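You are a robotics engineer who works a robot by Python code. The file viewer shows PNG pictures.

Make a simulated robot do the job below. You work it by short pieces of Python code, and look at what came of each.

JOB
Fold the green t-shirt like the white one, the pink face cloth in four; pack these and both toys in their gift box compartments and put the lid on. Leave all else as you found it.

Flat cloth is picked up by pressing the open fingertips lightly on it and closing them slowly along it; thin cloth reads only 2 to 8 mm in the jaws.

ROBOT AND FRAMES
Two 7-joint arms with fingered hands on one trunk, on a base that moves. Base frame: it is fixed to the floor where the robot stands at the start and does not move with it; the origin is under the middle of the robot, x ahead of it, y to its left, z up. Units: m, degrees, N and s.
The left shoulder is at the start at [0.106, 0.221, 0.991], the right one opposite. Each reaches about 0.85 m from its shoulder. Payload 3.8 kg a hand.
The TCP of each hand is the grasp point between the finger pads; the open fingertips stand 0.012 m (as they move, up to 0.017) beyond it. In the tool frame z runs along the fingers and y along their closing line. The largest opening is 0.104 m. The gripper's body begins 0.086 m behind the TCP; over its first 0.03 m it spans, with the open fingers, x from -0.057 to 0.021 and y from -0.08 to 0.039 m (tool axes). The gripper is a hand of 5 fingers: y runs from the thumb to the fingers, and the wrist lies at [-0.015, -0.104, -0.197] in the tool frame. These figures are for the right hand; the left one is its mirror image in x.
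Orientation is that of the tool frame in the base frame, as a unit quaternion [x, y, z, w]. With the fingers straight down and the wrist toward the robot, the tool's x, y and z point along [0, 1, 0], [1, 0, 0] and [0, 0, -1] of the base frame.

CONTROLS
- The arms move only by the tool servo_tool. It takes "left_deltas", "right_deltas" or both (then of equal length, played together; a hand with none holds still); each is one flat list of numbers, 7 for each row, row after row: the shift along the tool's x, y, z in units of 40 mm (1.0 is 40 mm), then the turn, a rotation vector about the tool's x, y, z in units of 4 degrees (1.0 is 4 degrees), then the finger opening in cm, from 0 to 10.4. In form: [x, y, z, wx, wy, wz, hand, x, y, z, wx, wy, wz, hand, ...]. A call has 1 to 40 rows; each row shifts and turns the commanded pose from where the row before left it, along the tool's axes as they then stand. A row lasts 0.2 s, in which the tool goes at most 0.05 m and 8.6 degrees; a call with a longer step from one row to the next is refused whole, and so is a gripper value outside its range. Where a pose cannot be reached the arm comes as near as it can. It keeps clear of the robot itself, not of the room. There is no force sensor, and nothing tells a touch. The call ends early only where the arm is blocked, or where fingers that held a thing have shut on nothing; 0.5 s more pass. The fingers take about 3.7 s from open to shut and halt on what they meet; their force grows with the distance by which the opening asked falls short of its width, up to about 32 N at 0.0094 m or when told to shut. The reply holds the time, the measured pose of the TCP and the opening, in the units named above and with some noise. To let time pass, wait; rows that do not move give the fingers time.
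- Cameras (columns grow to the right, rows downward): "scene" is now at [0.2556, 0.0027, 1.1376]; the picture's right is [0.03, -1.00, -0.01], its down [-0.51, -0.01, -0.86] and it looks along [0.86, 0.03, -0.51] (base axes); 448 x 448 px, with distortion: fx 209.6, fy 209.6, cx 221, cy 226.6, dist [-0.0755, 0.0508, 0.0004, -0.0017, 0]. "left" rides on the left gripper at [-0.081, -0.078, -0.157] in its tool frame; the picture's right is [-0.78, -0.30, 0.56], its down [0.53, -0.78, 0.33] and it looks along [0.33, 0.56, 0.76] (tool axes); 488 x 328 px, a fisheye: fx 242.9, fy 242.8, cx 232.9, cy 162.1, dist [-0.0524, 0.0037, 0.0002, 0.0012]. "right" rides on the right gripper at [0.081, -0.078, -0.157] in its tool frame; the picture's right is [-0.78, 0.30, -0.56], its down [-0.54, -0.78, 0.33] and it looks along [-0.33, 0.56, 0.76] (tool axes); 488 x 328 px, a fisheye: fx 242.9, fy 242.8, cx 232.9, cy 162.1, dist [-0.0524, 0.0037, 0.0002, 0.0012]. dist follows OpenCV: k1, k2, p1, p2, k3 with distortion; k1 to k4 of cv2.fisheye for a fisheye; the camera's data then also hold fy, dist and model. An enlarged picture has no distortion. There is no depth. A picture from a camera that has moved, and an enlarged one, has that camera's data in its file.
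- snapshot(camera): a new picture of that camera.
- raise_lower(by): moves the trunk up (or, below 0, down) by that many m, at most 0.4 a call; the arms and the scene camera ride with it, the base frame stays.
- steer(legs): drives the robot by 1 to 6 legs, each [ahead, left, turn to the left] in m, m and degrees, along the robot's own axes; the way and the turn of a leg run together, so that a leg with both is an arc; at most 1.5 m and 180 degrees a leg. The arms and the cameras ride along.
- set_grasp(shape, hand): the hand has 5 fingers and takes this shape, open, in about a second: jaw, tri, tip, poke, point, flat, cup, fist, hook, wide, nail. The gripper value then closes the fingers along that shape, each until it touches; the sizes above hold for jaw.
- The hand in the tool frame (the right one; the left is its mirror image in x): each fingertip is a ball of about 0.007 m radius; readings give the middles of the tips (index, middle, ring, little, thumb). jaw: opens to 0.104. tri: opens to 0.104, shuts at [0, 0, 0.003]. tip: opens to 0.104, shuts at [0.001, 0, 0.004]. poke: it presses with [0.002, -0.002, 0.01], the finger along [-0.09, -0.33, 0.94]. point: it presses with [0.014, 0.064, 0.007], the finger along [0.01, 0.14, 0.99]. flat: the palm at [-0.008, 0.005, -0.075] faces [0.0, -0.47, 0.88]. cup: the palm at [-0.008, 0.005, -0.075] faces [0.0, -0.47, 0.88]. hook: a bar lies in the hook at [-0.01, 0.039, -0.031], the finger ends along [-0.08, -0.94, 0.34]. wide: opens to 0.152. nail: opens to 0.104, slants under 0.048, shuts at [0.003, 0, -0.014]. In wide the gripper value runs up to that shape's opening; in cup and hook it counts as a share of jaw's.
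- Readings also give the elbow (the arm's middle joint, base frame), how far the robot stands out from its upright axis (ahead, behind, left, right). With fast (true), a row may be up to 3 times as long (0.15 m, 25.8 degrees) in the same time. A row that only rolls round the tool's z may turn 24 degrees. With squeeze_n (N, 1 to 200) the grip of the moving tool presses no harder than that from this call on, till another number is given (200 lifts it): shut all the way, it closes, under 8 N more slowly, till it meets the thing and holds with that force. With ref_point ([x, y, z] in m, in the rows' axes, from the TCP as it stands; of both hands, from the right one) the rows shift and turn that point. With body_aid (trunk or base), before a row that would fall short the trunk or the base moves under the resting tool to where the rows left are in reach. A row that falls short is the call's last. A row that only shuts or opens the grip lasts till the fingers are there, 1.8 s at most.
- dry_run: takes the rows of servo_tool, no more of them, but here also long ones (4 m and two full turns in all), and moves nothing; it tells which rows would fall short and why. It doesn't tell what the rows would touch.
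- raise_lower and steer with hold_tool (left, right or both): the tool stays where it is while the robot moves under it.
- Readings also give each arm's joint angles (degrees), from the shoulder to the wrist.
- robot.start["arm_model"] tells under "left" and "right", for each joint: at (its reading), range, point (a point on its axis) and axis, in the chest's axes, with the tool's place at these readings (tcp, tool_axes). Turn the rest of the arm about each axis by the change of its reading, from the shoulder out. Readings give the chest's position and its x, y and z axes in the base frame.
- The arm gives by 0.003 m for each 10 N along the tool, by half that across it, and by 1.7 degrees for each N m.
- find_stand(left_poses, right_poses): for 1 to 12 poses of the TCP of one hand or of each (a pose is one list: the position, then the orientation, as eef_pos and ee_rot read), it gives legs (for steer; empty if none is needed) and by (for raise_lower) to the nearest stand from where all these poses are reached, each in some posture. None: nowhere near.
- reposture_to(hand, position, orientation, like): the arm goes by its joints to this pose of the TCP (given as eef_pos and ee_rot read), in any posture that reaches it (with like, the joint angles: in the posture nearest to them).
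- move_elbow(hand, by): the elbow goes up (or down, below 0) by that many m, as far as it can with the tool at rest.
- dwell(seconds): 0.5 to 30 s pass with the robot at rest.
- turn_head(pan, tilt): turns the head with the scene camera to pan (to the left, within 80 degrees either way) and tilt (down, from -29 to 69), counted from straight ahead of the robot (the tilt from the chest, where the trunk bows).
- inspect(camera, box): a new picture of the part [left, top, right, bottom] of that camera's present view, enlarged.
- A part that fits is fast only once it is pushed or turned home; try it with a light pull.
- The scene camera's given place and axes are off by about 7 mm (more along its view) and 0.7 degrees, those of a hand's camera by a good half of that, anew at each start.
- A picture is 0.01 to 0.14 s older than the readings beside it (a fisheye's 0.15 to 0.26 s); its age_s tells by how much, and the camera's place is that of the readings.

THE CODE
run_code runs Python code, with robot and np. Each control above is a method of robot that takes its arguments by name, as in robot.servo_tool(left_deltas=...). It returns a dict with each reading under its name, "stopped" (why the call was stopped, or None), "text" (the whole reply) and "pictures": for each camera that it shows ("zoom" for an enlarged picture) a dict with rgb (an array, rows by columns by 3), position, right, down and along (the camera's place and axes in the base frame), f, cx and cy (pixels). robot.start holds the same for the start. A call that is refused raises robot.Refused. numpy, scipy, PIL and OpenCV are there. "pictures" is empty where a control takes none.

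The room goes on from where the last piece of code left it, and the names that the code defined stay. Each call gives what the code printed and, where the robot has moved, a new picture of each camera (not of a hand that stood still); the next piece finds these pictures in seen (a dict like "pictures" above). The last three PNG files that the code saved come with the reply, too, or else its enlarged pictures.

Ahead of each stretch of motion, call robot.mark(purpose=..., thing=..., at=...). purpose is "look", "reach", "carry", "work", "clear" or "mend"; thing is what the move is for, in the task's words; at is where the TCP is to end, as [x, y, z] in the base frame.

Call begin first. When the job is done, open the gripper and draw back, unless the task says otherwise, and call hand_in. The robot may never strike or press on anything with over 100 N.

Request:
begin()

```text
The code runs in /workdir/runs/start0.
t: 0.0
left_eef_pos: [0.5787, 0.0982, 1.0207]
left_ee_rot: [0.704, 0.71, -0.002, 0.001]
left_gripper_width: 0.1037
left_shape: jaw
left_fingertips: [[-0.0055, 0.0577, 0.0027], [0.0119, 0.0593, 0.0046], [0.0282, 0.0597, 0.0], [0.0432, 0.0563, -0.0195], [0.0001, -0.0593, 0.0022]]
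left_joint angles: [126.7, 37.5, -72.2, 99.6, 75.3, -97.8, 59.1]
left_elbow: [0.341, 0.377, 1.0731]
right_eef_pos: [0.4387, -0.2346, 0.9424]
right_ee_rot: [0.709, 0.705, -0.003, -0.003]
right_gripper_width: 0.1037
right_shape: jaw
right_fingertips: [[0.0061, 0.0577, 0.0032], [-0.0118, 0.059, 0.0042], [-0.028, 0.0595, -0.0001], [-0.0438, 0.0572, -0.0182], [-0.0006, -0.0593, 0.0023]]
right_joint angles: [18.9, 104.3, 31.9, 138.7, 92.7, -77.5, 56.8]
right_elbow: [0.132, -0.5001, 1.0781]
trunk travel left (down, up): [-0.092, 0.364]
robot x, y, heading: [0.0008, 0.0011, 0.1]
stands out: [0.65, 0.32, 0.45, 0.57]
chest position: [0.0684, 0.0001, 1.0045]
chest axes: [[0.941, 0.0001, -0.3383], [0.0, 1.0, 0.0], [0.3383, 0.0, 0.941]]
head pan, tilt: [1.6, 11.0]
at 0 s; pictures: scene, right, left
```

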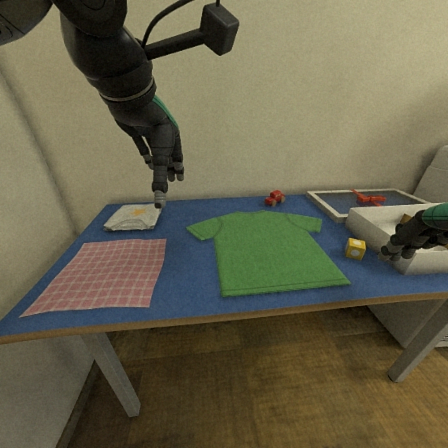

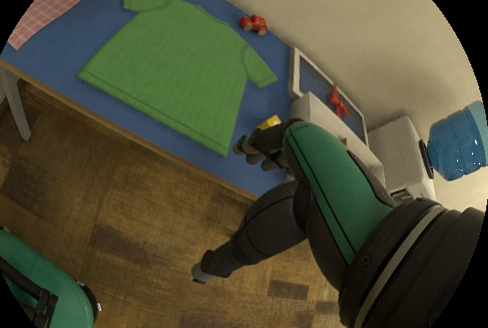

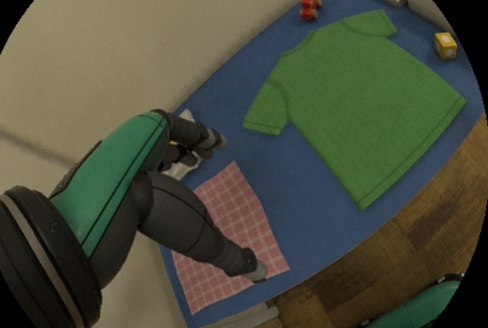

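```python
import cv2, json
from PIL import Image
print({k:(v if k not in('pictures','text') else None) for k,v in robot.start.items()})
for c,p in robot.start['pictures'].items():
    print(c,{k:v for k,v in p.items() if k!='rgb'})
def save(rgb,name): Image.fromarray(np.asarray(rgb).astype(np.uint8)).save(name)
Z={}
for nm,b in [('a',[0,170,180,350]),('b',[170,160,350,340]),('c',[290,150,448,308])]:
    r=robot.inspect(camera='scene',box=b); Z[nm]=r['pictures']['zoom']; print({k:v for k,v in Z[nm].items() if k!='rgb'},Z[nm]['rgb'].shape)
```

```text
{'stopped': None, 'text': None, 't': 0.0, 'left_eef_pos': [0.5787, 0.0982, 1.0207], 'left_ee_rot': [0.704, 0.71, -0.002, 0.001], 'left_gripper_width': 0.1037, 'left_shape': 'jaw', 'left_fingertips': [[-0.0055, 0.0577, 0.0027], [0.0119, 0.0593, 0.0046], [0.0282, 0.0597, 0.0], [0.0432, 0.0563, -0.0195], [0.0001, -0.0593, 0.0022]], 'left_joint angles': [126.7, 37.5, -72.2, 99.6, 75.3, -97.8, 59.1], 'left_elbow': [0.341, 0.377, 1.0731], 'right_eef_pos': [0.4387, -0.2346, 0.9424], 'right_ee_rot': [0.709, 0.705, -0.003, -0.003], 'right_gripper_width': 0.1037, 'right_shape': 'jaw', 'right_fingertips': [[0.0061, 0.0577, 0.0032], [-0.0118, 0.059, 0.0042], [-0.028, 0.0595, -0.0001], [-0.0438, 0.0572, -0.0182], [-0.0006, -0.0593, 0.0023]], 'right_joint angles': [18.9, 104.3, 31.9, 138.7, 92.7, -77.5, 56.8], 'right_elbow': [0.132, -0.5001, 1.0781], 'trunk travel left (down, up)': [-0.092, 0.364], 'robot x, y, heading': [0.0008, 0.0011, 0.1], 'stands out': [0.65, 0.32, 0.45, 0.57], 'chest position': [0.0684, 0.0001, 1.0045], 'chest axes': [[0.941, 0.0001, -0.3383], [0.0, 1.0, 0.0], [0.3383, 0.0, 0.941]], 'head pan, tilt': [1.6, 11.0], 'pictures': None, 'arm_model': {'left': {'at': [126.75, 37.52, -72.16, 99.61, 75.27, -97.85, 59.14], 'range':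 [[-66.0, 170.0], [-23.0, 147.0], [-147.0, 147.0], [2.0, 144.0], [-164.0, 164.0], [-115.0, 115.0], [-172.0, 172.0]], 'point': [[0.0396, 0.1521, 0.0002], [0.0396, 0.2211, 0.0002], [0.0953, 0.2745, 0.0417], [0.2334, 0.3767, 0.1563], [0.2713, 0.3019, 0.2261], [0.3095, 0.1133, 0.3387], [0.3554, 0.1134, 0.3085]], 'axis': [[0.0, -1.0, 0.0], [-0.5986, 0.0, 0.8011], [-0.6353, -0.6091, -0.4747], [0.7193, -0.243, -0.6508], [-0.1711, 0.846, -0.505], [-0.4683, -0.5208, -0.7138], [-0.8354, -0.0022, 0.5497]], 'slides': [False, False, False, False, False, False, False], 'tcp': [0.4743, 0.0984, 0.1882], 'tool_axes': [[-0.0069, 1.0, -0.0065], [0.9417, 0.0087, 0.3363], [0.3364, -0.0038, -0.9417]]}, 'right': {'at': [18.88, 104.28, 31.87, 138.75, 92.68, -77.49, 56.81], 'range': [[-66.0, 170.0], [-23.0, 147.0], [-147.0, 147.0], [2.0, 144.0], [-164.0, 164.0], [-115.0, 115.0], [-172.0, 172.0]], 'point': [[0.0396, -0.152, 0.0002], [0.0396, -0.2211, 0.0002], [0.0326, -0.306, 0.0206], [0.0351, -0.5002, 0.0908], [0.0982, -0.4307, 0.1463], [0.2054, -0.2491, 0.2189], [0.2511, -0.2493, 0.1883]], 'axis': [[0.0, -1.0, 0.0], [-0.9461, 0.0, -0.3239], [-0.0799, -0.9691, 0.2334], [-0.7661, 0.2095, 0.6076], [0.4806, 0.8144, 0.3251], [0.4621, -0.5503, 0.6954], [0.8317, -0.0032, -0.5552]], 'slides': [False, False, False, False, False, False, False], 'tcp': [0.3691, -0.2347, 0.0672], 'tool_axes': [[0.0045, 1.0, 0.001], [0.9439, -0.0046, 0.3301], [0.3301, -0.0005, -0.9439]]}}}
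scene {'position': array([0.2556, 0.0027, 1.1376]), 'right': array([ 0.0258, -0.9996, -0.0093]), 'down': array([-0.5123, -0.0052, -0.8588]), 'along': array([ 0.8584,  0.0269, -0.5122]), 'f': 209.6, 'cx': 221.0, 'cy': 226.6, 'fy': 209.6, 'dist': array([-0.0755,  0.0508,  0.0004, -0.0017,  0.    ]), 'model': 'radial', 'age_s': 0.019}
right {'position': array([ 0.3623, -0.1542,  1.1001]), 'right': array([ 0.2984, -0.7766,  0.5548]), 'down': array([-0.7824, -0.5319, -0.3239]), 'along': array([ 0.5467, -0.3374, -0.7664]), 'f': 242.9, 'cx': 232.9, 'cy': 162.1, 'fy': 242.8, 'dist': array([-0.0524,  0.0037,  0.0002,  0.0012]), 'model': 'fisheye', 'age_s': 0.208}
left {'position': array([0.5024, 0.0175, 1.178 ]), 'right': array([-0.2908, -0.7814, -0.5521]), 'down': array([-0.7829,  0.5261, -0.3323]), 'along': array([ 0.5501,  0.3356, -0.7647]), 'f': 242.9, 'cx': 232.9, 'cy': 162.1, 'fy': 242.8, 'dist': array([-0.0524,  0.0037,  0.0002,  0.0012]), 'model': 'fisheye', 'age_s': 0.184}
{'position': array([0.2556, 0.0027, 1.1376]), 'right': array([ 0.0258, -0.9996, -0.0093]), 'down': array([-0.5123, -0.0052, -0.8588]), 'along': array([ 0.8584,  0.0269, -0.5122]), 'f': 508.8, 'cx': 545.7, 'cy': 140.6, 'age_s': 0.019} (448, 448, 3)
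{'position': array([0.2556, 0.0027, 1.1376]), 'right': array([ 0.0258, -0.9996, -0.0093]), 'down': array([-0.5123, -0.0052, -0.8588]), 'along': array([ 0.8584,  0.0269, -0.5122]), 'f': 506.6, 'cx': 125.6, 'cy': 165.6, 'age_s': 0.019} (448, 448, 3)
{'position': array([0.2556, 0.0027, 1.1376]), 'right': array([ 0.0258, -0.9996, -0.0093]), 'down': array([-0.5123, -0.0052, -0.8588]), 'along': array([ 0.8584,  0.0269, -0.5122]), 'f': 576.3, 'cx': -191.0, 'cy': 217.3, 'age_s': 0.019} (448, 448, 3)
at 0 s; pictures: 002_zoom.png, 003_zoom.png, 004_zoom.png
```

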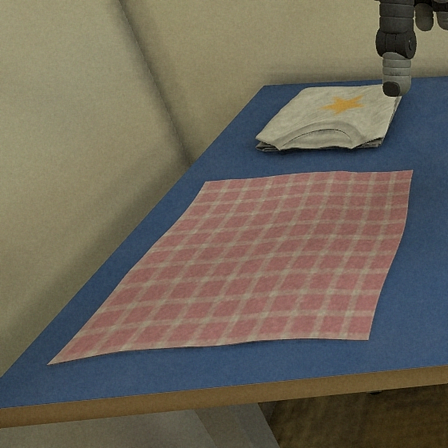

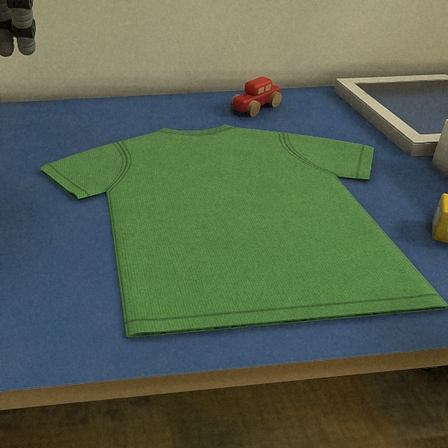

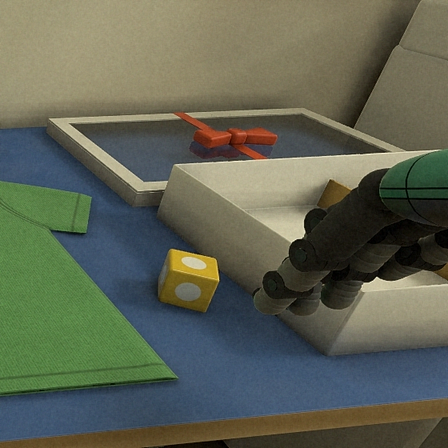

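```python
def ray(p,u,v):
    f=p['f']; fy=p.get('fy',f)
    if p.get('model')=='fisheye':
        K=np.array([[f,0,p['cx']],[0,fy,p['cy']],[0,0,1.]])
        xd=(u-p['cx'])/f; yd=(v-p['cy'])/fy; td=np.hypot(xd,yd); th=td
        k=p['dist']
        for _ in range(30):
            th=td/(1+k[0]*th**2+k[1]*th**4+k[2]*th**6+k[3]*th**8)
        s=np.sin(th)/td if td>1e-9 else 1
        d=np.array([xd*s,yd*s,np.cos(th)])
    elif p.get('model')=='radial':
        K=np.array([[f,0,p['cx']],[0,fy,p['cy']],[0,0,1.]])
        q=cv2.undistortPointsIter(np.array([[[u,v]]],float),K,np.array(p['dist'],float),None,None,(3,100,1e-9))[0,0]
        d=np.array([q[0],q[1],1.])
    else:
        d=np.array([(u-p['cx'])/f,(v-p['cy'])/fy,1.])
    w=d[0]*np.array(p['right'])+d[1]*np.array(p['down'])+d[2]*np.array(p['along'])
    return np.array(p['position'],float),w/np.linalg.norm(w)
def onz(p,u,v,z):
    o,d=ray(p,u,v); return o+d*(z-o[2])/d[2]
def tri(*obs):
    A=np.zeros((3,3));b=np.zeros(3);rs=[]
    for p,u,v in obs:
        o,d=ray(p,u,v);M=np.eye(3)-np.outer(d,d);A+=M;b+=M@o;rs.append((o,M))
    x=np.linalg.solve(A,b)
    return x,[round(float(np.linalg.norm(M@(x-o))),4) for o,M in rs]
def proj(p,X):
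    X=np.atleast_2d(np.asarray(X,float))-np.array(p['position'])
    c=np.stack([X@p['right'],X@p['down'],X@p['along']],1)
    f=p['f'];fy=p.get('fy',f)
    if p.get('model')=='fisheye':
        r=np.hypot(c[:,0],c[:,1]);th=np.arctan2(r,c[:,2]);k=p['dist']
        td=th*(1+k[0]*th**2+k[1]*th**4+k[2]*th**6+k[3]*th**8)
        x=c[:,0]/np.maximum(r,1e-9)*td;y=c[:,1]/np.maximum(r,1e-9)*td
    else:
        zz=np.where(c[:,2]>0.01,c[:,2],np.nan)
        x=c[:,0]/zz;y=c[:,1]/zz
        if p.get('model')=='radial':
            k1,k2,p1,p2,k3=p['dist'];r2=x*x+y*y;s=1+k1*r2+k2*r2*r2+k3*r2**3
            x,y=x*s+2*p1*x*y+p2*(r2+2*x*x),y*s+p1*(r2+2*y*y)+2*p2*x*y
    return np.stack([x*f+p['cx'],y*fy+p['cy']],1)
def ortho(p,x0,x1,y0,y1,z,res=0.001,grid=0.05,name=None):
    # top view: up = +x, left = +y
    H=int(round((x1-x0)/res));W=int(round((y1-y0)/res))
    xs=x1-np.arange(H)*res;ys=y1-np.arange(W)*res
    X,Y=np.meshgrid(xs,ys,indexing='ij')
    uv=proj(p,np.stack([X.ravel(),Y.ravel(),np.full(X.size,z)],1)).reshape(H,W,2).astype(np.float32)
    uv=np.nan_to_num(uv,nan=-10)
    im=cv2.remap(np.ascontiguousarray(p['rgb']).astype(np.uint8),uv[...,0].copy(),uv[...,1].copy(),cv2.INTER_CUBIC)
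    if grid:
        ov=im.copy()
        for x in np.arange(np.ceil(x0/grid)*grid,x1,grid):
            r=int(round((x1-x)/res));cv2.line(ov,(0,r),(W,r),(255,255,255),1)
        for y in np.arange(np.ceil(y0/grid)*grid,y1,grid):
            c=int(round((y1-y)/res));cv2.line(ov,(c,0),(c,H),(255,255,255),1)
        im=cv2.addWeighted(im,0.78,ov,0.22,0)
        for x in np.arange(np.ceil(x0/grid)*grid,x1,grid):
            r=int(round((x1-x)/res));cv2.putText(im,'%.2f'%x,(0,r-2),0,0.35,(255,255,0),1)
        for y in np.arange(np.ceil(y0/grid)*grid,y1,grid):
            c=int(round((y1-y)/res));cv2.putText(im,'%.2f'%y,(c-14,10),0,0.35,(255,255,0),1)
    if name: save(im,name)
    return im
S0=robot.start['pictures']
r=robot.inspect(camera='scene',box=[95,180,170,255]);Z['w']=r['pictures']['zoom']
r=robot.inspect(camera='right',box=[270,30,410,170]);Z['rb']=r['pictures']['zoom']
r=robot.inspect(camera='left',box=[130,90,250,210]);Z['lw']=r['pictures']['zoom']
print('hemL',tri((Z['b'],127,337),(S0['left'],362,209),(S0['right'],79,76)))
print('hemR',tri((Z['c'],177,378),(S0['left'],466,101),(S0['right'],226,156)))
print('pink',tri((Z['a'],369,340),(S0['left'],289,269),(S0['right'],17,50)))
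print('pink',tri((Z['a'],412,170),(S0['left'],235,161)))
print('slv',tri((Z['b'],374,148),(S0['left'],384,9),(S0['right'],277,80)))
```

```text
hemL (array([0.57092475, 0.01136406, 0.76650976]), [0.002, 0.0026, 0.0024])
hemR (array([ 0.60305928, -0.28714073,  0.77709927]), [0.0014, 0.0071, 0.0083])
pink (array([0.53833059, 0.16680343, 0.76659551]), [0.0019, 0.0017, 0.0019])
pink (array([0.79510217, 0.19172776, 0.7702702 ]), [0.0008, 0.0008])
slv (array([ 0.91900001, -0.34368321,  0.77147758]), [0.0024, 0.0102, 0.0122])
at 0 s; pictures: 005_zoom.png, 006_zoom.png, 007_zoom.png
```

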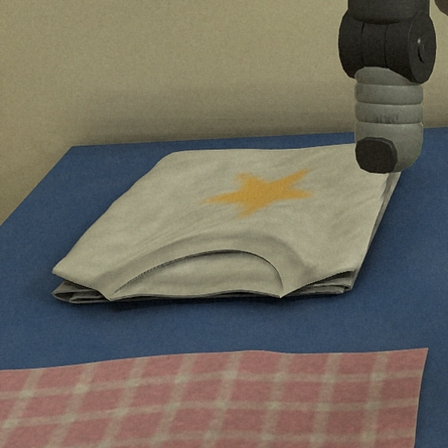

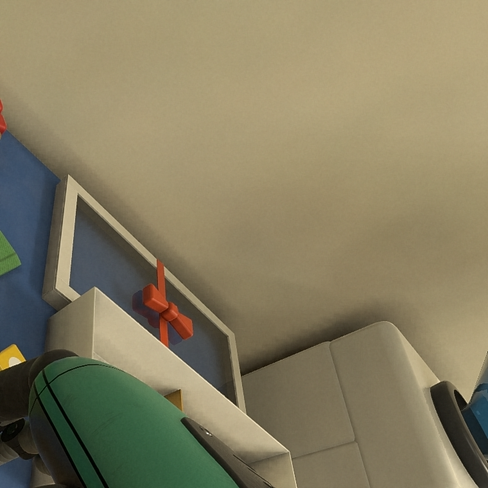

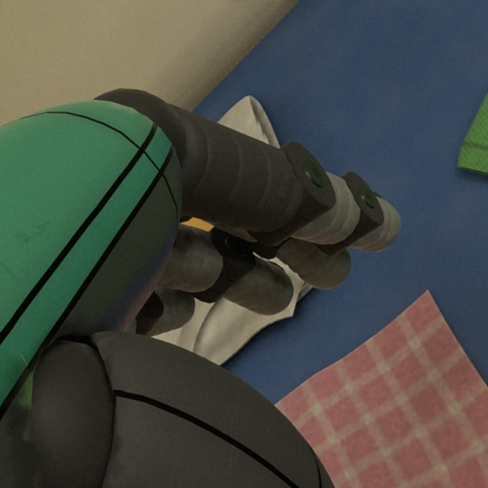

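```python
ZT=0.765
ortho(S0['scene'],0.4,1.25,-0.95,0.6,ZT,res=0.0013,name='o1.png')
ortho(S0['left'],0.4,1.25,-0.6,0.6,ZT,res=0.0013,name='o2.png')
ortho(S0['right'],0.4,1.25,-0.95,0.3,ZT,res=0.0013,name='o3.png');
```

```text
at 0 s; pictures: o1.png, o2.png, o3.png
```

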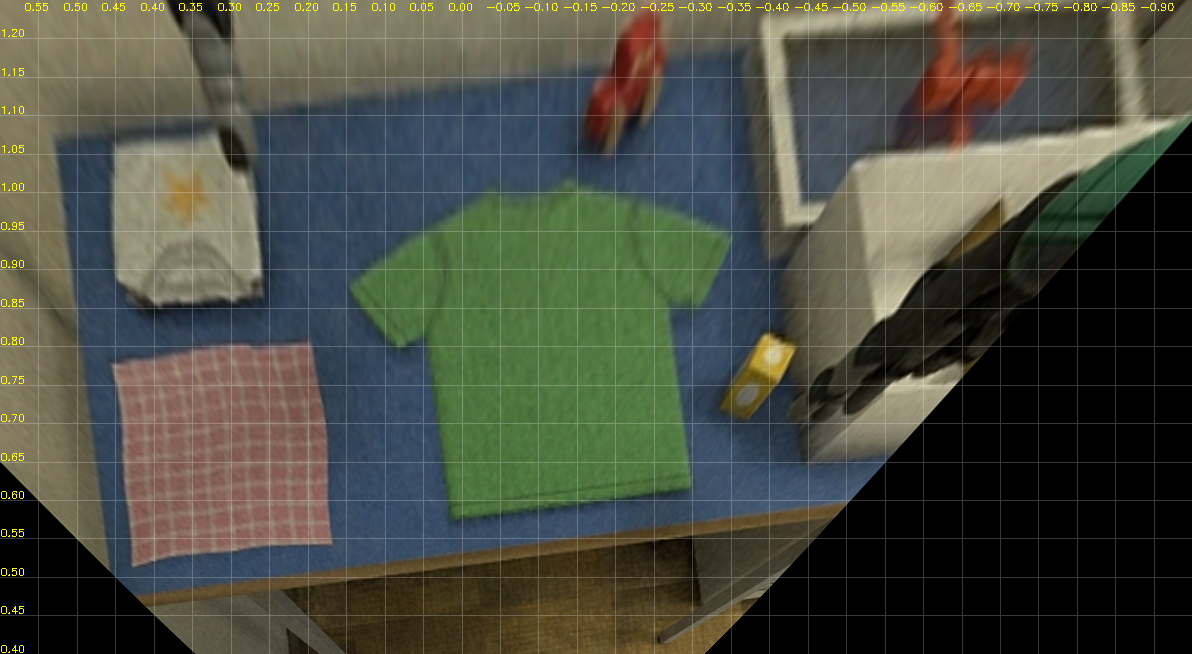

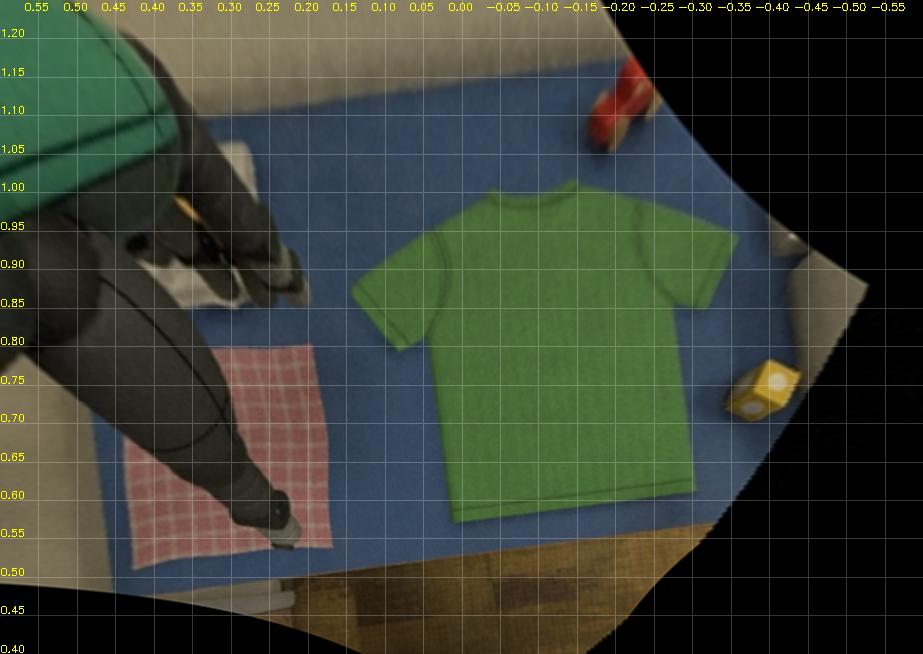

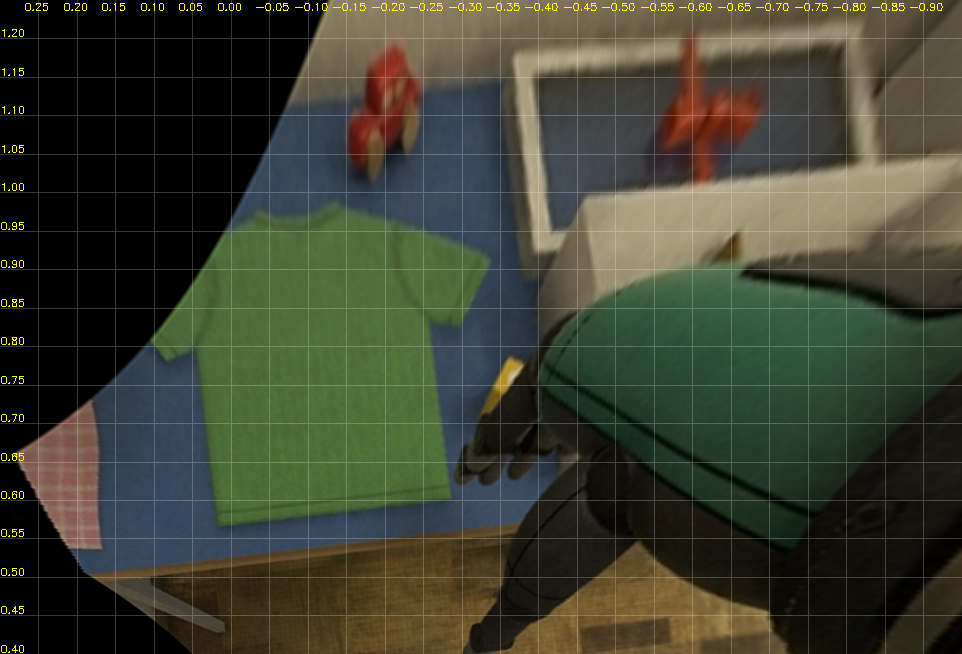

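```python
robot.mark(purpose="look",thing="gift box",at=[0.4387,-0.2346,0.9424])
r=robot.turn_head(pan=-42,tilt=11)
print(r['text'])
R=r
```

```text
t: 1.5
left_eef_pos: [0.5787, 0.0982, 1.0207]
left_ee_rot: [0.704, 0.71, -0.002, 0.001]
left_gripper_width: 0.1037
left_shape: jaw
left_fingertips: [[-0.0055, 0.0577, 0.0027], [0.0119, 0.0593, 0.0046], [0.0282, 0.0597, 0.0], [0.0432, 0.0563, -0.0195], [0.0001, -0.0593, 0.0022]]
left_joint angles: [126.7, 37.5, -72.2, 99.6, 75.3, -97.8, 59.1]
left_elbow: [0.341, 0.377, 1.0731]
right_eef_pos: [0.4387, -0.2346, 0.9424]
right_ee_rot: [0.709, 0.705, -0.003, -0.003]
right_gripper_width: 0.1037
right_shape: jaw
right_fingertips: [[0.0061, 0.0577, 0.0032], [-0.0118, 0.059, 0.0042], [-0.028, 0.0595, -0.0001], [-0.0438, 0.0572, -0.0182], [-0.0006, -0.0593, 0.0023]]
right_joint angles: [18.9, 104.3, 31.9, 138.7, 92.7, -77.5, 56.8]
right_elbow: [0.132, -0.5001, 1.0781]
trunk travel left (down, up): [-0.092, 0.364]
robot x, y, heading: [0.0008, 0.0011, 0.1]
stands out: [0.65, 0.32, 0.45, 0.57]
chest position: [0.0684, 0.0001, 1.0045]
chest axes: [[0.941, 0.0001, -0.3383], [0.0, 1.0, 0.0], [0.3383, 0.0, 0.941]]
head pan, tilt: [-41.9, 11.0]
at 2 s; pictures: scene
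```

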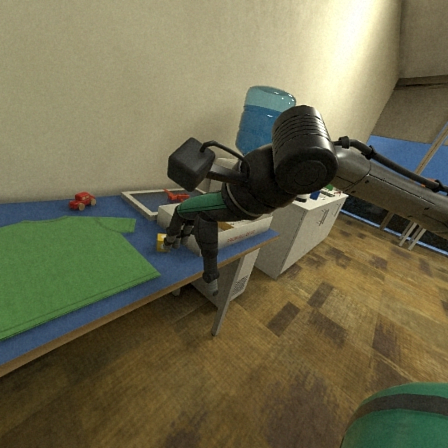

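```python
from scipy.spatial.transform import Rotation as Rot, Slerp
from scipy.optimize import least_squares
np.set_printoptions(precision=4,suppress=True,linewidth=150)
s=S0['scene']
for uv in [(100,365),(57,447),(133,417),(392,381)]: print(uv,onz(s,*uv,0))
for uv in [(0,322),(108,205),(0,338),(224,315),(440,293)]: print(uv,onz(s,*uv,ZT))
S1=R['pictures']['scene']
for uv in [(281,233),(215,336)]: print(uv,onz(S1,*uv,ZT),onz(S1,*uv,0))
AM=robot.start['arm_model']
def fk(h,q,full=False):
    m=AM[h];Rm=np.eye(3);t=np.zeros(3);pts=[]
    for i in range(7):
        a=np.array(m['axis'][i]);a=a/np.linalg.norm(a);p=np.array(m['point'][i])
        pts.append(Rm@p+t)
        Ri=Rot.from_rotvec(a*np.radians(q[i]-m['at'][i])).as_matrix()
        t=Rm@(p-Ri@p)+t;Rm=Rm@Ri
    P=Rm@np.array(m['tcp'])+t;A=Rm@np.array(m['tool_axes']).T
    return (P,A,pts) if full else (P,A)
def chest(r): return np.array(r['chest position']),np.array(r['chest axes']).T
cp,cA=chest(R)
for h in('left','right'):
    P,A,pts=fk(h,R[h+'_joint angles'],True);print(cp+cA@P,cA@A);print(np.array([cp+cA@p for p in pts]))
r=robot.inspect(camera='scene',box=[110,150,290,330])
r=robot.inspect(camera='scene',box=[200,190,290,280])
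```

```text
(100, 365) [0.7744 0.6446 0.    ]
(57, 447) [0.5086 0.6462 0.    ]
(133, 417) [0.58   0.3942 0.    ]
(392, 381) [ 0.7409 -0.7884  0.    ]
(0, 322) [0.5039 0.4535 0.765 ]
(108, 205) [1.058  0.5165 0.765 ]
(0, 338) [0.4725 0.4214 0.765 ]
(224, 315) [0.527  0.0069 0.765 ]
(440, 293) [ 0.5917 -0.4829  0.765 ]
Traceback (most recent call last):
  File "code5", line 8, in <module>
    S1=R['pictures']['scene']
       ~~~~~~~~~~~~~^^^^^^^^^
KeyError: 'scene'
at 2 s; pictures: none, as the robot has not moved
```

```python
S1=seen['scene']
for uv in [(281,233),(215,336)]: print(uv,onz(S1,*uv,ZT),onz(S1,*uv,0))
AM=robot.start['arm_model']
def fk(h,q,full=False):
    m=AM[h];Rm=np.eye(3);t=np.zeros(3);pts=[]
    for i in range(7):
        a=np.array(m['axis'][i]);a=a/np.linalg.norm(a);p=np.array(m['point'][i])
        pts.append(Rm@p+t)
        Ri=Rot.from_rotvec(a*np.radians(q[i]-m['at'][i])).as_matrix()
        t=Rm@(p-Ri@p)+t;Rm=Rm@Ri
    P=Rm@np.array(m['tcp'])+t;A=Rm@np.array(m['tool_axes']).T
    return (P,A,pts) if full else (P,A)
def chest(r): return np.array(r['chest position']),np.array(r['chest axes']).T
cp,cA=chest(R)
for h in('left','right'):
    P,A,pts=fk(h,R[h+'_joint angles'],True);print(cp+cA@P,cA@A);print(np.array([cp+cA@p for p in pts]))
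print(S1['position'])
r=robot.inspect(camera='scene',box=[110,150,290,330])
r=robot.inspect(camera='scene',box=[200,190,290,280])
ortho(S0['right'],-0.3,0.9,-0.9,0.7,0,res=0.003,grid=0.1,name='o1.png');
```

```text
(281, 233) [ 0.6499 -0.9168  0.765 ] [ 1.4896 -2.6202  0.    ]
(215, 336) [ 0.3982 -0.308   0.765 ] [ 0.7331 -0.7903  0.    ]
[0.5784 0.0983 1.0205] [[-0.0074  0.9999 -0.0034]
 [ 1.      0.0075 -0.0036]
 [-0.0036 -0.0034 -0.9999]]
[[0.1057 0.1522 0.9913]
 [0.1057 0.2212 0.9913]
 [0.1722 0.2746 1.0114]
 [0.341  0.3767 1.0724]
 [0.4004 0.3019 1.1252]
 [0.4745 0.1133 1.218 ]
 [0.5075 0.1133 1.174 ]]
[ 0.4386 -0.2347  0.9433] [[ 0.0051  0.9999 -0.008 ]
 [ 1.     -0.005  -0.0004]
 [-0.0005 -0.008  -0.9999]]
[[ 0.1057 -0.1519  0.9913]
 [ 0.1057 -0.221   0.9913]
 [ 0.106  -0.3059  1.0129]
 [ 0.1321 -0.5001  1.0782]
 [ 0.2103 -0.4306  1.1092]
 [ 0.3358 -0.2491  1.1414]
 [ 0.3685 -0.2493  1.0971]]
[ 0.2313 -0.0676  1.1464]
at 2 s; pictures: o1.png
```

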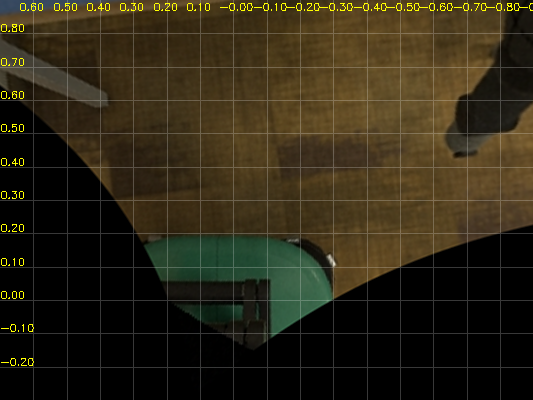

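```python
TH=np.radians(7.6);O=np.array([0.594,-0.145,0.]);U=np.array([np.cos(TH),np.sin(TH),0]);V=np.array([-np.sin(TH),np.cos(TH),0]);K=np.array([0,0,1.])
def W(u,v,z): return O+u*U+v*V+z*K
def T(p): p=np.asarray(p,float)-O; return np.array([p@U,p@V,p[2]])
def ori(yaw,pitch=0,roll=0):
    # yaw: direction of tool y from table u (deg, ccw); pitch>0: fingers point toward +y(tool) ; roll about tool y
    a=TH+np.radians(yaw);y=np.array([np.cos(a),np.sin(a),0]);z=-K;x=np.cross(y,z)
    return Rot.from_matrix(np.stack([x,y,z],1))*Rot.from_rotvec([-np.radians(pitch),0,0])*Rot.from_rotvec([0,np.radians(roll),0])
print(ori(0,20).as_matrix())
def ik(h,P,Rw,cp,cA,q0,w0=0.002):
    lo=np.array(AM[h]['range'])[:,0];hi=np.array(AM[h]['range'])[:,1]
    Pc=cA.T@(P-cp);Ac=cA.T@Rw.as_matrix()
    def f(q):
        p,A=fk(h,q);return np.r_[(p-Pc)*100,Rot.from_matrix(Ac.T@A).as_rotvec()*30,w0*(q-q0)]
    s=least_squares(f,np.clip(q0,lo+1,hi-1),bounds=(lo,hi));e=f(s.x)
    return s.x,np.linalg.norm(e[:3])*10,np.degrees(np.linalg.norm(e[3:6])/30),np.minimum(s.x-lo,hi-s.x).min()
def chest_at(u,v,z=1.12,pitch=15,off=0.06):
    return W(u+off,v,z),(Rot.from_euler('z',TH)*Rot.from_euler('y',pitch,degrees=True)).as_matrix()
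for bu in(-0.32,):
  for zc in (1.0,1.12):
    cp,cA=chest_at(bu,0,zc,20 if zc<1.05 else 14)
    for nm,u,v,yaw in [('sleeve',0.305,-0.23,90),('sleeve_end',0.305,0.05,90),('hemL',0.02,0.14,90),('hemL end',0.02,0.04,90),('top',0.39,-0.07,45),('top90',0.39,-0.07,90),('topend',0.02,-0.07,45),('topend0',0.02,-0.07,10)]:
        q,ep,er,mg=ik('right',W(u,v,0.78),ori(yaw),cp,cA,np.array(R['right_joint angles']))
        print(bu,zc,nm,q.round(0),round(ep,1),round(er,1),round(mg))
def pose(p,r): return [float(x) for x in np.r_[p,r.as_quat()]]
fs=robot.find_stand(left_poses=[pose(W(0.305,0.23,0.78),ori(-90)),pose(W(0.305,-0.05,0.78),ori(-90)),pose(W(0.02,-0.14,0.78),ori(-90)),pose(W(0.39,0.07,0.78),ori(-45)),pose(W(0.02,0.07,0.78),ori(-45))],
  right_poses=[pose(W(0.305,-0.23,0.78),ori(90)),pose(W(0.305,0.05,0.78),ori(90)),pose(W(0.02,0.14,0.78),ori(90)),pose(W(0.39,-0.07,0.78),ori(45)),pose(W(0.02,-0.07,0.78),ori(45))])
print(fs['text'])
```

```text
[[-0.1323  0.9314  0.339 ]
 [ 0.9912  0.1243  0.0452]
 [ 0.      0.342  -0.9397]]
-0.32 1.0 sleeve [-59. 135.  69.  65. 139. -72. -81.] 0.0 0.0 7
-0.32 1.0 sleeve_end [-66. 147.  82.  86. 119. -49. -47.] 58.4 7.3 0
-0.32 1.0 hemL [-66. 147.  84. 129.  84. -43.   9.] 46.1 5.1 0
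-0.32 1.0 hemL end [-40. 145.  62. 133. 102. -30.  -1.] 0.0 0.0 2
-0.32 1.0 top [-66. 147.  82.  74.  99. -46.  -6.] 16.9 2.0 0
-0.32 1.0 top90 [-66. 147.  81.  65. 129. -60. -67.] 53.8 7.2 0
-0.32 1.0 topend [-35. 126.  56. 144.  75. -46.  50.] 39.3 5.3 0
-0.32 1.0 topend0 [-41. 145.  68. 144.  68. -76. 103.] 44.0 5.9 0
-0.32 1.12 sleeve [ 62.  29. -28.  59.  76. -93. -81.] 0.0 0.0 22
-0.32 1.12 sleeve_end [-66. 147.  59.  91. 133. -30. -59.] 92.9 8.8 0
-0.32 1.12 hemL [-66. 147.  60. 129.  69. -23.  16.] 83.8 6.1 0
-0.32 1.12 hemL end [-66. 147.  55. 128.  69. -25.  13.] 6.4 0.5 0
-0.32 1.12 top [-66. 147.  55.  81. 108. -22.  -6.] 52.5 4.1 0
-0.32 1.12 top90 [-66. 147.  55.  73. 150. -41. -81.] 84.3 9.3 0
-0.32 1.12 topend [-63. 129.  43. 144.  23. -44.  76.] 14.9 1.3 0
-0.32 1.12 topend0 [-66. 147.  47. 144.  28. -76. 118.] 20.4 1.6 0
legs: None
by: None
at 2 s; pictures: scene
```

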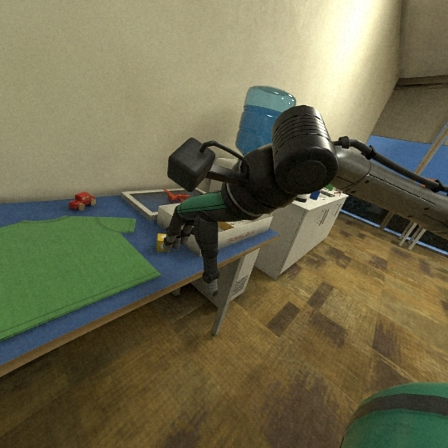

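```python
import time
def fkJ(h,q):
    m=AMn[h];Rm=np.eye(3);t=np.zeros(3);pts=[];ax=[]
    for i in range(7):
        a=m['a'][i];p=m['p'][i]
        pts.append(Rm@p+t);ax.append(Rm@a)
        th=np.radians(q[i]-m['at'][i]);Kx=m['K'][i]
        Ri=np.eye(3)+np.sin(th)*Kx+(1-np.cos(th))*m['K2'][i]
        t=Rm@(p-Ri@p)+t;Rm=Rm@Ri
    P=Rm@m['tcp']+t;A=Rm@m['A'];pts=np.array(pts);ax=np.array(ax)
    return P,A,pts,np.vstack([np.cross(ax,P-pts).T,ax.T])
AMn={}
for h in AM:
    m=AM[h];a=np.array(m['axis']);a/=np.linalg.norm(a,axis=1)[:,None]
    Ks=[np.array([[0,-x[2],x[1]],[x[2],0,-x[0]],[-x[1],x[0],0]]) for x in a]
    AMn[h]=dict(a=a,p=np.array(m['point']),at=np.array(m['at']),K=Ks,K2=[k@k for k in Ks],tcp=np.array(m['tcp']),A=Rot.from_matrix(np.array(m['tool_axes']).T).as_matrix(),lo=np.array(m['range'])[:,0],hi=np.array(m['range'])[:,1])
def ik(h,P,Rw,cp,cA,q0,it=80):
    m=AMn[h];Pc=cA.T@(P-cp);Ac=cA.T@Rw.as_matrix();q=np.array(q0,float)
    for k in range(it):
        p,A,pts,J=fkJ(h,q)
        e=np.r_[Pc-p,0.3*cv2.Rodrigues(Ac@A.T)[0].ravel()];J=J.copy();J[3:]*=0.3
        if np.linalg.norm(e)<2e-4: break
        free=np.ones(7)
        for _ in range(2):
            Jf=J*free;dq=np.degrees(Jf.T@np.linalg.solve(Jf@Jf.T+1e-4*np.eye(6),e))
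            free=free*~(((q<=m['lo']+1e-6)&(dq<0))|((q>=m['hi']-1e-6)&(dq>0)))
        dq*=min(1,12/max(1e-9,np.abs(dq).max()));q=np.clip(q+dq,m['lo'],m['hi'])
    return q,np.linalg.norm(e)*1000,np.minimum(q-m['lo'],m['hi']-q).min(),cp+cA@pts[3]
SEEDS=[[60,30,-30,70,76,-90,0],[126,37,-72,100,75,-97,59],[90,60,-50,110,80,-80,30],[40,70,0,110,90,-70,0],[19,104,32,138,92,-77,56],[80,20,-60,90,40,-90,0]]
def best(h,P,Rw,cp,cA):
    o=[ik(h,P,Rw,cp,cA,s) for s in SEEDS]
    return min(o,key=lambda r:(r[1]>0.5)*(100+r[1])-r[2])
t=time.time()
for bu in(-0.32,-0.38):
  for zc in (1.0,1.12):
    cp,cA=chest_at(bu,0,zc,20 if zc<1.05 else 14)
    for nm,u,v,yaw in [('sleeve',0.305,-0.23,90),('sleeve_end',0.305,0.05,90),('hemL',0.02,0.14,90),('hemL end',0.02,0.04,90),('top',0.39,-0.07,45),('top90',0.39,-0.07,90),('topend',0.02,-0.07,45),('topend90',0.02,-0.07,90)]:
        q,ep,mg,el=best('right',W(u,v,0.78),ori(yaw),cp,cA)
        print(bu,zc,nm,q.round(0),round(ep,1),round(mg),T(el).round(2))
print(time.time()-t)
```

```text
-0.32 1.0 sleeve [ 97.  45. -68.  65. 111. -85. -72.] 0.0 30 [ 0.   -0.41  0.94]
-0.32 1.0 sleeve_end [100.  13. -73.  60. 101. -72. -49.] 0.1 36 [ 0.06 -0.26  0.94]
-0.32 1.0 hemL [ 68.   9. -60. 120.  59. -88.  -1.] 0.0 24 [ 0.01 -0.24  0.8 ]
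-0.32 1.0 hemL end [ 63.  28. -51. 133.  69. -87.  -6.] 0.0 11 [-0.03 -0.34  0.8 ]
-0.32 1.0 top [101.  27. -76.  66.  85. -59.  -9.] 0.0 50 [ 0.05 -0.33  0.95]
-0.32 1.0 top90 [106.   5. -69.  19. 105. -84. -79.] 6.4 17 [ 0.07 -0.19  0.99]
-0.32 1.0 topend [  40.   23.  -27.  144.   43. -110.   13.] 48.1 0 [-0.1  -0.33  0.74]
-0.32 1.0 topend90 [-22. 124.  39. 142. 121. -32. -32.] 0.0 2 [-0.09 -0.45  1.1 ]
-0.32 1.12 sleeve [ 83.  42. -76.  59. 114. -74. -82.] 0.0 41 [ 0.   -0.4   1.03]
-0.32 1.12 sleeve_end [ 85.  11. -79.  53. 102. -62. -58.] 0.0 34 [ 0.06 -0.25  1.02]
-0.32 1.12 hemL [ 46.  13. -64. 114.  46. -77. -13.] 0.0 30 [-0.06 -0.26  0.87]
-0.32 1.12 hemL end [ 37.  30. -53. 127.  53. -78. -21.] 0.0 17 [-0.1  -0.35  0.87]
-0.32 1.12 top [ 87.  25. -84.  59.  86. -45. -14.] 0.1 48 [ 0.05 -0.32  1.03]
-0.32 1.12 top90 [ 87.   6. -63.  22.  98. -75. -84.] 16.5 20 [ 0.06 -0.2   1.05]
-0.32 1.12 topend [-63. 129.  43. 144.  23. -45.  75.] 16.3 0 [-0.02 -0.44  1.13]
-0.32 1.12 topend90 [-46. 136.  31. 135.  94. -13. -20.] 0.0 9 [-0.02 -0.41  1.2 ]
-0.38 1.0 sleeve [103.  26. -69.  31. 108. -91. -85.] 0.1 24 [-0.01 -0.32  0.96]
-0.38 1.0 sleeve_end [107. -10. -69.  11. 103. -79. -73.] 2.1 9 [ 0.   -0.14  0.98]
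-0.38 1.0 hemL [ 88.  16. -71. 109.  75. -71.  -4.] 0.0 35 [-0.01 -0.28  0.89]
-0.38 1.0 hemL end [ 67.  26. -49. 122.  72. -87. -14.] 0.0 22 [-0.07 -0.33  0.81]
-0.38 1.0 top [104.  10. -72.  31.  90. -60. -29.] 0.1 29 [ 0.01 -0.24  0.97]
-0.38 1.0 top90 [107.  -1. -67.   7. 103. -83. -85.] 59.8 5 [ 0.01 -0.22  0.97]
-0.38 1.0 topend [-18. 132.  37. 144.  68. -32.  58.] 1.2 0 [-0.14 -0.43  1.14]
-0.38 1.0 topend90 [-31. 127.  47. 129. 126. -37. -40.] 0.1 15 [-0.12 -0.44  1.09]
-0.38 1.12 sleeve [  89.   18.  -74.   14.  112.  -84. -100.] 3.3 12 [ 0.   -0.27  1.05]
-0.38 1.12 sleeve_end [ 88.  -5. -75.  21. 105. -67. -75.] 14.4 18 [-0.01 -0.14  1.05]
-0.38 1.12 hemL [ 72.  18. -81. 104.  66. -59.  -9.] 0.0 40 [-0.04 -0.29  0.96]
-0.38 1.12 hemL end [ 43.  26. -51. 117.  59. -78. -28.] 0.0 27 [-0.13 -0.33  0.88]
-0.38 1.12 top [ 86.  -1. -45.  14.  68. -53. -44.] 3.2 12 [ 0.   -0.18  1.05]
-0.38 1.12 top90 [ 89.   4. -71.  17. 106. -73. -87.] 72.7 15 [ 0.   -0.18  1.06]
-0.38 1.12 topend [-54. 134.  38. 138.  28. -36.  78.] 0.0 6 [-0.07 -0.42  1.17]
-0.38 1.12 topend90 [ 32.  43. -36. 124.  71. -78. -39.] 0.0 20 [-0.19 -0.41  0.9 ]
5.273195743560791
at 2 s; pictures: none, as the robot has not moved
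```

```python
robot.mark(purpose="reach",thing="green t-shirt",at=[0.4387,-0.2346,1.06])
R=robot.raise_lower(by=0.12)
def show(r):
    print('t',r['t'],'stopped',r['stopped'],'base',r['robot x, y, heading'],'chest',r['chest position'],r['chest axes'][0],'out',r['stands out'],'travel',r['trunk travel left (down, up)'])
    for h in('left','right'):
        print(h,'T',T(r[h+'_eef_pos']),'w',r[h+'_gripper_width'],'q',r[h+'_joint angles'],'elb',T(r[h+'_elbow']).round(3))
show(R);print(R['left_eef_pos'],R['right_eef_pos'],R['left_ee_rot'],R['right_ee_rot'],list(R['pictures']))
```

```text
t 3.5 stopped None base [0.0009, 0.0011, 0.1] chest [0.0166, -0.0002, 1.139] [0.9875, 0.0001, -0.1574] out [0.65, 0.32, 0.4, 0.55] travel [-0.212, 0.244]
left T [0.0177 0.2433 1.1388] w 0.1037 q [94.7, 25.3, -48.9, 90.4, 51.9, -106.9, 46.2] elb [-0.2    0.502  1.132]
right T [-0.1645 -0.0686  1.0606] w 0.1037 q [4.4, 118.3, 23.5, 131.7, 92.7, -60.5, 56.9] elb [-0.539 -0.259  1.279]
[0.5794, 0.0985, 1.1388] [0.44, -0.2348, 1.0606] [0.704, 0.71, -0.004, 0.0] [0.709, 0.705, -0.001, -0.005] []
at 4 s; pictures: scene, right, left
```

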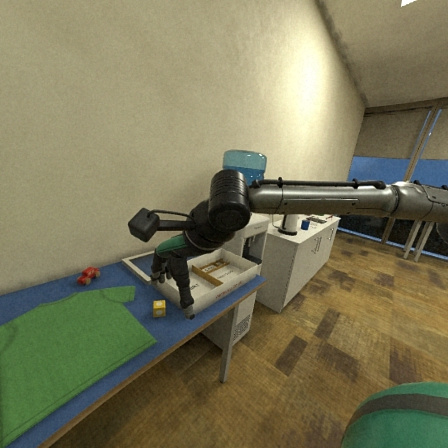

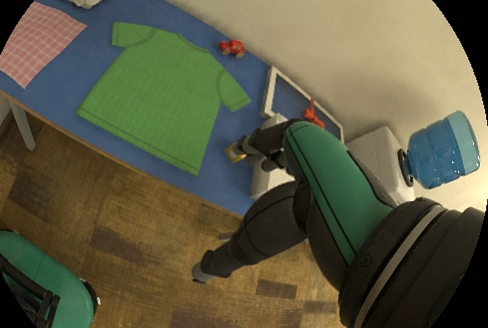

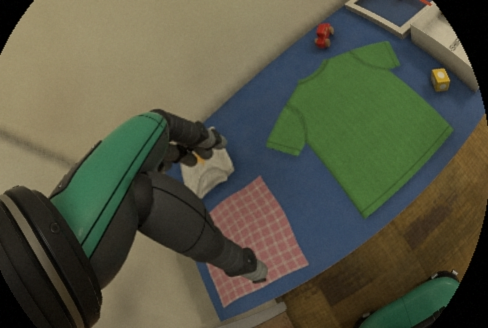

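```python
S2={k:dict(v) for k,v in seen.items()}
def zoom(cam,box):
    return robot.inspect(camera=cam,box=[int(b) for b in box])['pictures']['zoom']
Z['box1']=zoom('scene',[150,220,270,340])
Z['lw2']=zoom('left',[165,125,245,205])
Z['car1']=zoom('left',[295,5,355,65])
print(S2['scene']['position'])
```

```text
[ 0.1502 -0.0679  1.3087]
at 4 s; pictures: 016_zoom.png, 017_zoom.png, 018_zoom.png
```

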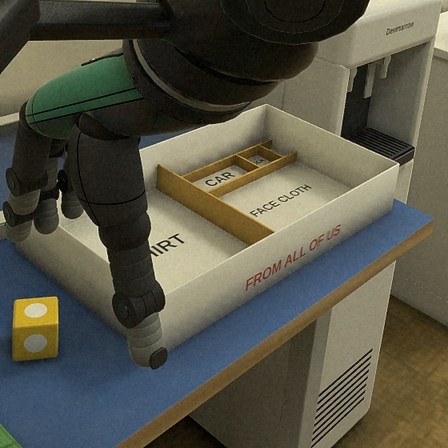

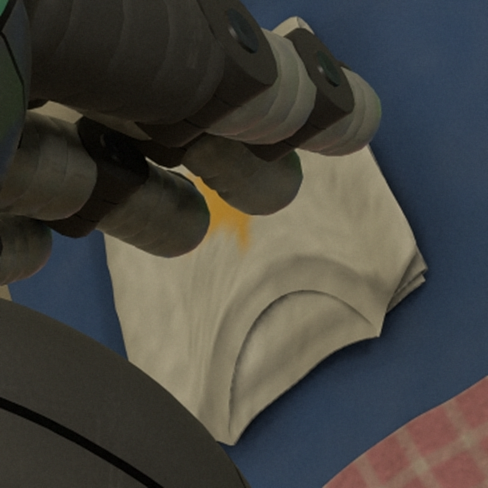

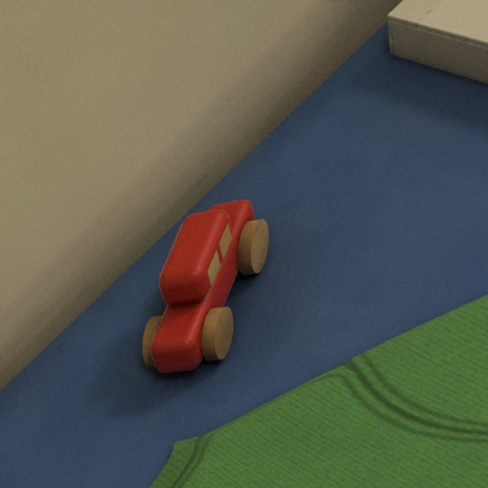

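```python
def chest_at(u,v,z=1.139,pitch=9.06,off=0.0157,yaw=0):
    a=TH+np.radians(yaw)
    return W(u,v,z)+off*np.array([np.cos(a),np.sin(a),0]),(Rot.from_euler('z',a)*Rot.from_euler('y',pitch,degrees=True)).as_matrix()
for bu in(-0.27,-0.30):
    cp,cA=chest_at(bu,0)
    for nm,u,v,yaw in [('sleeve',0.305,-0.23,80),('sleeve_end',0.305,0.05,80),('hemL',0.02,0.14,90),('hemL end',0.02,0.04,90),('top',0.39,-0.07,45),('top60',0.39,-0.07,60),('topend',0.02,-0.07,45),('topend60',0.02,-0.07,60),('topend90',0.02,-0.07,90)]:
        q,ep,mg,el=best('right',W(u,v,0.78),ori(yaw),cp,cA)
        print(bu,nm,q.round(0),round(ep,1),round(mg),T(el).round(2))
zb=Z['box1']
for nm,uv in dict(frontR_top=(398,166),backR_top=(266,104),frontR_bot=(392,212)).items():
    print(nm,[T(onz(zb,*uv,z)).round(3) for z in (0.765,0.825,0.835)])
def orthoT(p,u0,u1,v0,v1,z,res=0.001,grid=0.05,name=None,marks=()):
    H=int(round((u1-u0)/res));Wd=int(round((v1-v0)/res))
    us=u1-np.arange(H)*res;vs=v1-np.arange(Wd)*res
    A,B=np.meshgrid(us,vs,indexing='ij')
    X=O+A.reshape(-1,1)*U+B.reshape(-1,1)*V+z*K
    uv=np.nan_to_num(proj(p,X).reshape(H,Wd,2).astype(np.float32),nan=-10)
    im=cv2.remap(np.ascontiguousarray(p['rgb']).astype(np.uint8),uv[...,0].copy(),uv[...,1].copy(),cv2.INTER_CUBIC)
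    im=np.clip(im.astype(float)*1.3,0,255).astype(np.uint8)
    if grid:
        ov=im.copy();gu=np.arange(np.ceil(u0/grid-1e-6)*grid,u1,grid);gv=np.arange(np.ceil(v0/grid-1e-6)*grid,v1,grid)
        for x in gu: r=int(round((u1-x)/res));cv2.line(ov,(0,r),(Wd,r),(255,255,255),1)
        for y in gv: c=int(round((v1-y)/res));cv2.line(ov,(c,0),(c,H),(255,255,255),1)
        im=cv2.addWeighted(im,0.8,ov,0.2,0)
        for x in gu: r=int(round((u1-x)/res));cv2.putText(im,'%.2f'%x,(0,r-2),0,0.35,(255,255,0),1)
        for y in gv: c=int(round((v1-y)/res));cv2.putText(im,'%.2f'%y,(c-14,10),0,0.35,(255,255,0),1)
    for m in marks: cv2.circle(im,(int(round((v1-m[1])/res)),int(round((u1-m[0])/res))),4,(255,0,255),1)
    if name: save(im,name)
    return im
orthoT(S2['left'],-0.1,0.6,-0.45,0.7,ZT,name='o1.png');orthoT(zb,-0.1,0.45,-0.85,-0.2,0.83,res=0.0008,name='o2.png');
```

```text
-0.27 sleeve [ 76.  47. -79.  66. 114. -63. -73.] 0.0 50 [-0.01 -0.41  1.05]
-0.27 sleeve_end [ 79.  15. -85.  61.  98. -52. -44.] 0.0 38 [ 0.06 -0.27  1.04]
-0.27 hemL [ 44.  16. -70. 113.  47. -71. -11.] 0.0 31 [-0.04 -0.28  0.9 ]
-0.27 hemL end [ 30.  31. -55. 126.  51. -75. -23.] 0.0 18 [-0.11 -0.35  0.89]
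-0.27 top [ 82.  25. -87.  60.  87. -42. -14.] 0.0 48 [ 0.05 -0.32  1.05]
-0.27 top60 [ 80.  20. -81.  49. 100. -50. -43.] 0.0 43 [ 0.05 -0.3   1.04]
-0.27 topend [ -2.  43. -33. 144.  23. -70.  10.] 8.3 0 [-0.23 -0.41  0.91]
-0.27 topend60 [  8.  53. -38. 143.  39. -63.   1.] 0.1 1 [-0.19 -0.44  0.94]
-0.27 topend90 [ 15.  49. -36. 134.  64. -72. -36.] 0.0 10 [-0.17 -0.43  0.93]
-0.3 sleeve [ 77.  39. -78.  54. 114. -67. -78.] 0.1 48 [-0.02 -0.38  1.05]
-0.3 sleeve_end [ 79.   8. -82.  47. 101. -55. -53.] 0.0 31 [ 0.03 -0.23  1.04]
-0.3 hemL [ 41.  13. -64. 109.  48. -73. -18.] 0.0 35 [-0.08 -0.26  0.89]
-0.3 hemL end [ 33.  29. -54. 121.  54. -75. -26.] 0.0 23 [-0.12 -0.34  0.9 ]
-0.3 top [ 81.  17. -84.  44.  92. -44. -25.] 0.0 40 [ 0.03 -0.28  1.05]
-0.3 top60 [ 78.   7. -63.  25.  90. -57. -56.] 0.1 23 [ 0.03 -0.23  1.04]
-0.3 topend [ 12.  50. -41. 141.  28. -66.  18.] 0.0 3 [-0.21 -0.43  0.93]
-0.3 topend60 [ 12.  50. -37. 138.  43. -65.  -3.] 0.0 6 [-0.21 -0.43  0.93]
-0.3 topend90 [ 21.  46. -37. 129.  67. -73. -38.] 0.0 15 [-0.18 -0.42  0.93]
frontR_top [array([ 0.062, -0.837,  0.765]), array([ 0.007, -0.73 ,  0.825]), array([-0.002, -0.712,  0.835])]
backR_top [array([ 0.338, -0.845,  0.765]), array([ 0.254, -0.737,  0.825]), array([ 0.24 , -0.719,  0.835])]
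frontR_bot [array([-0.004, -0.713,  0.765]), array([-0.051, -0.619,  0.825]), array([-0.059, -0.604,  0.835])]
at 4 s; pictures: o1.png, o2.png
```

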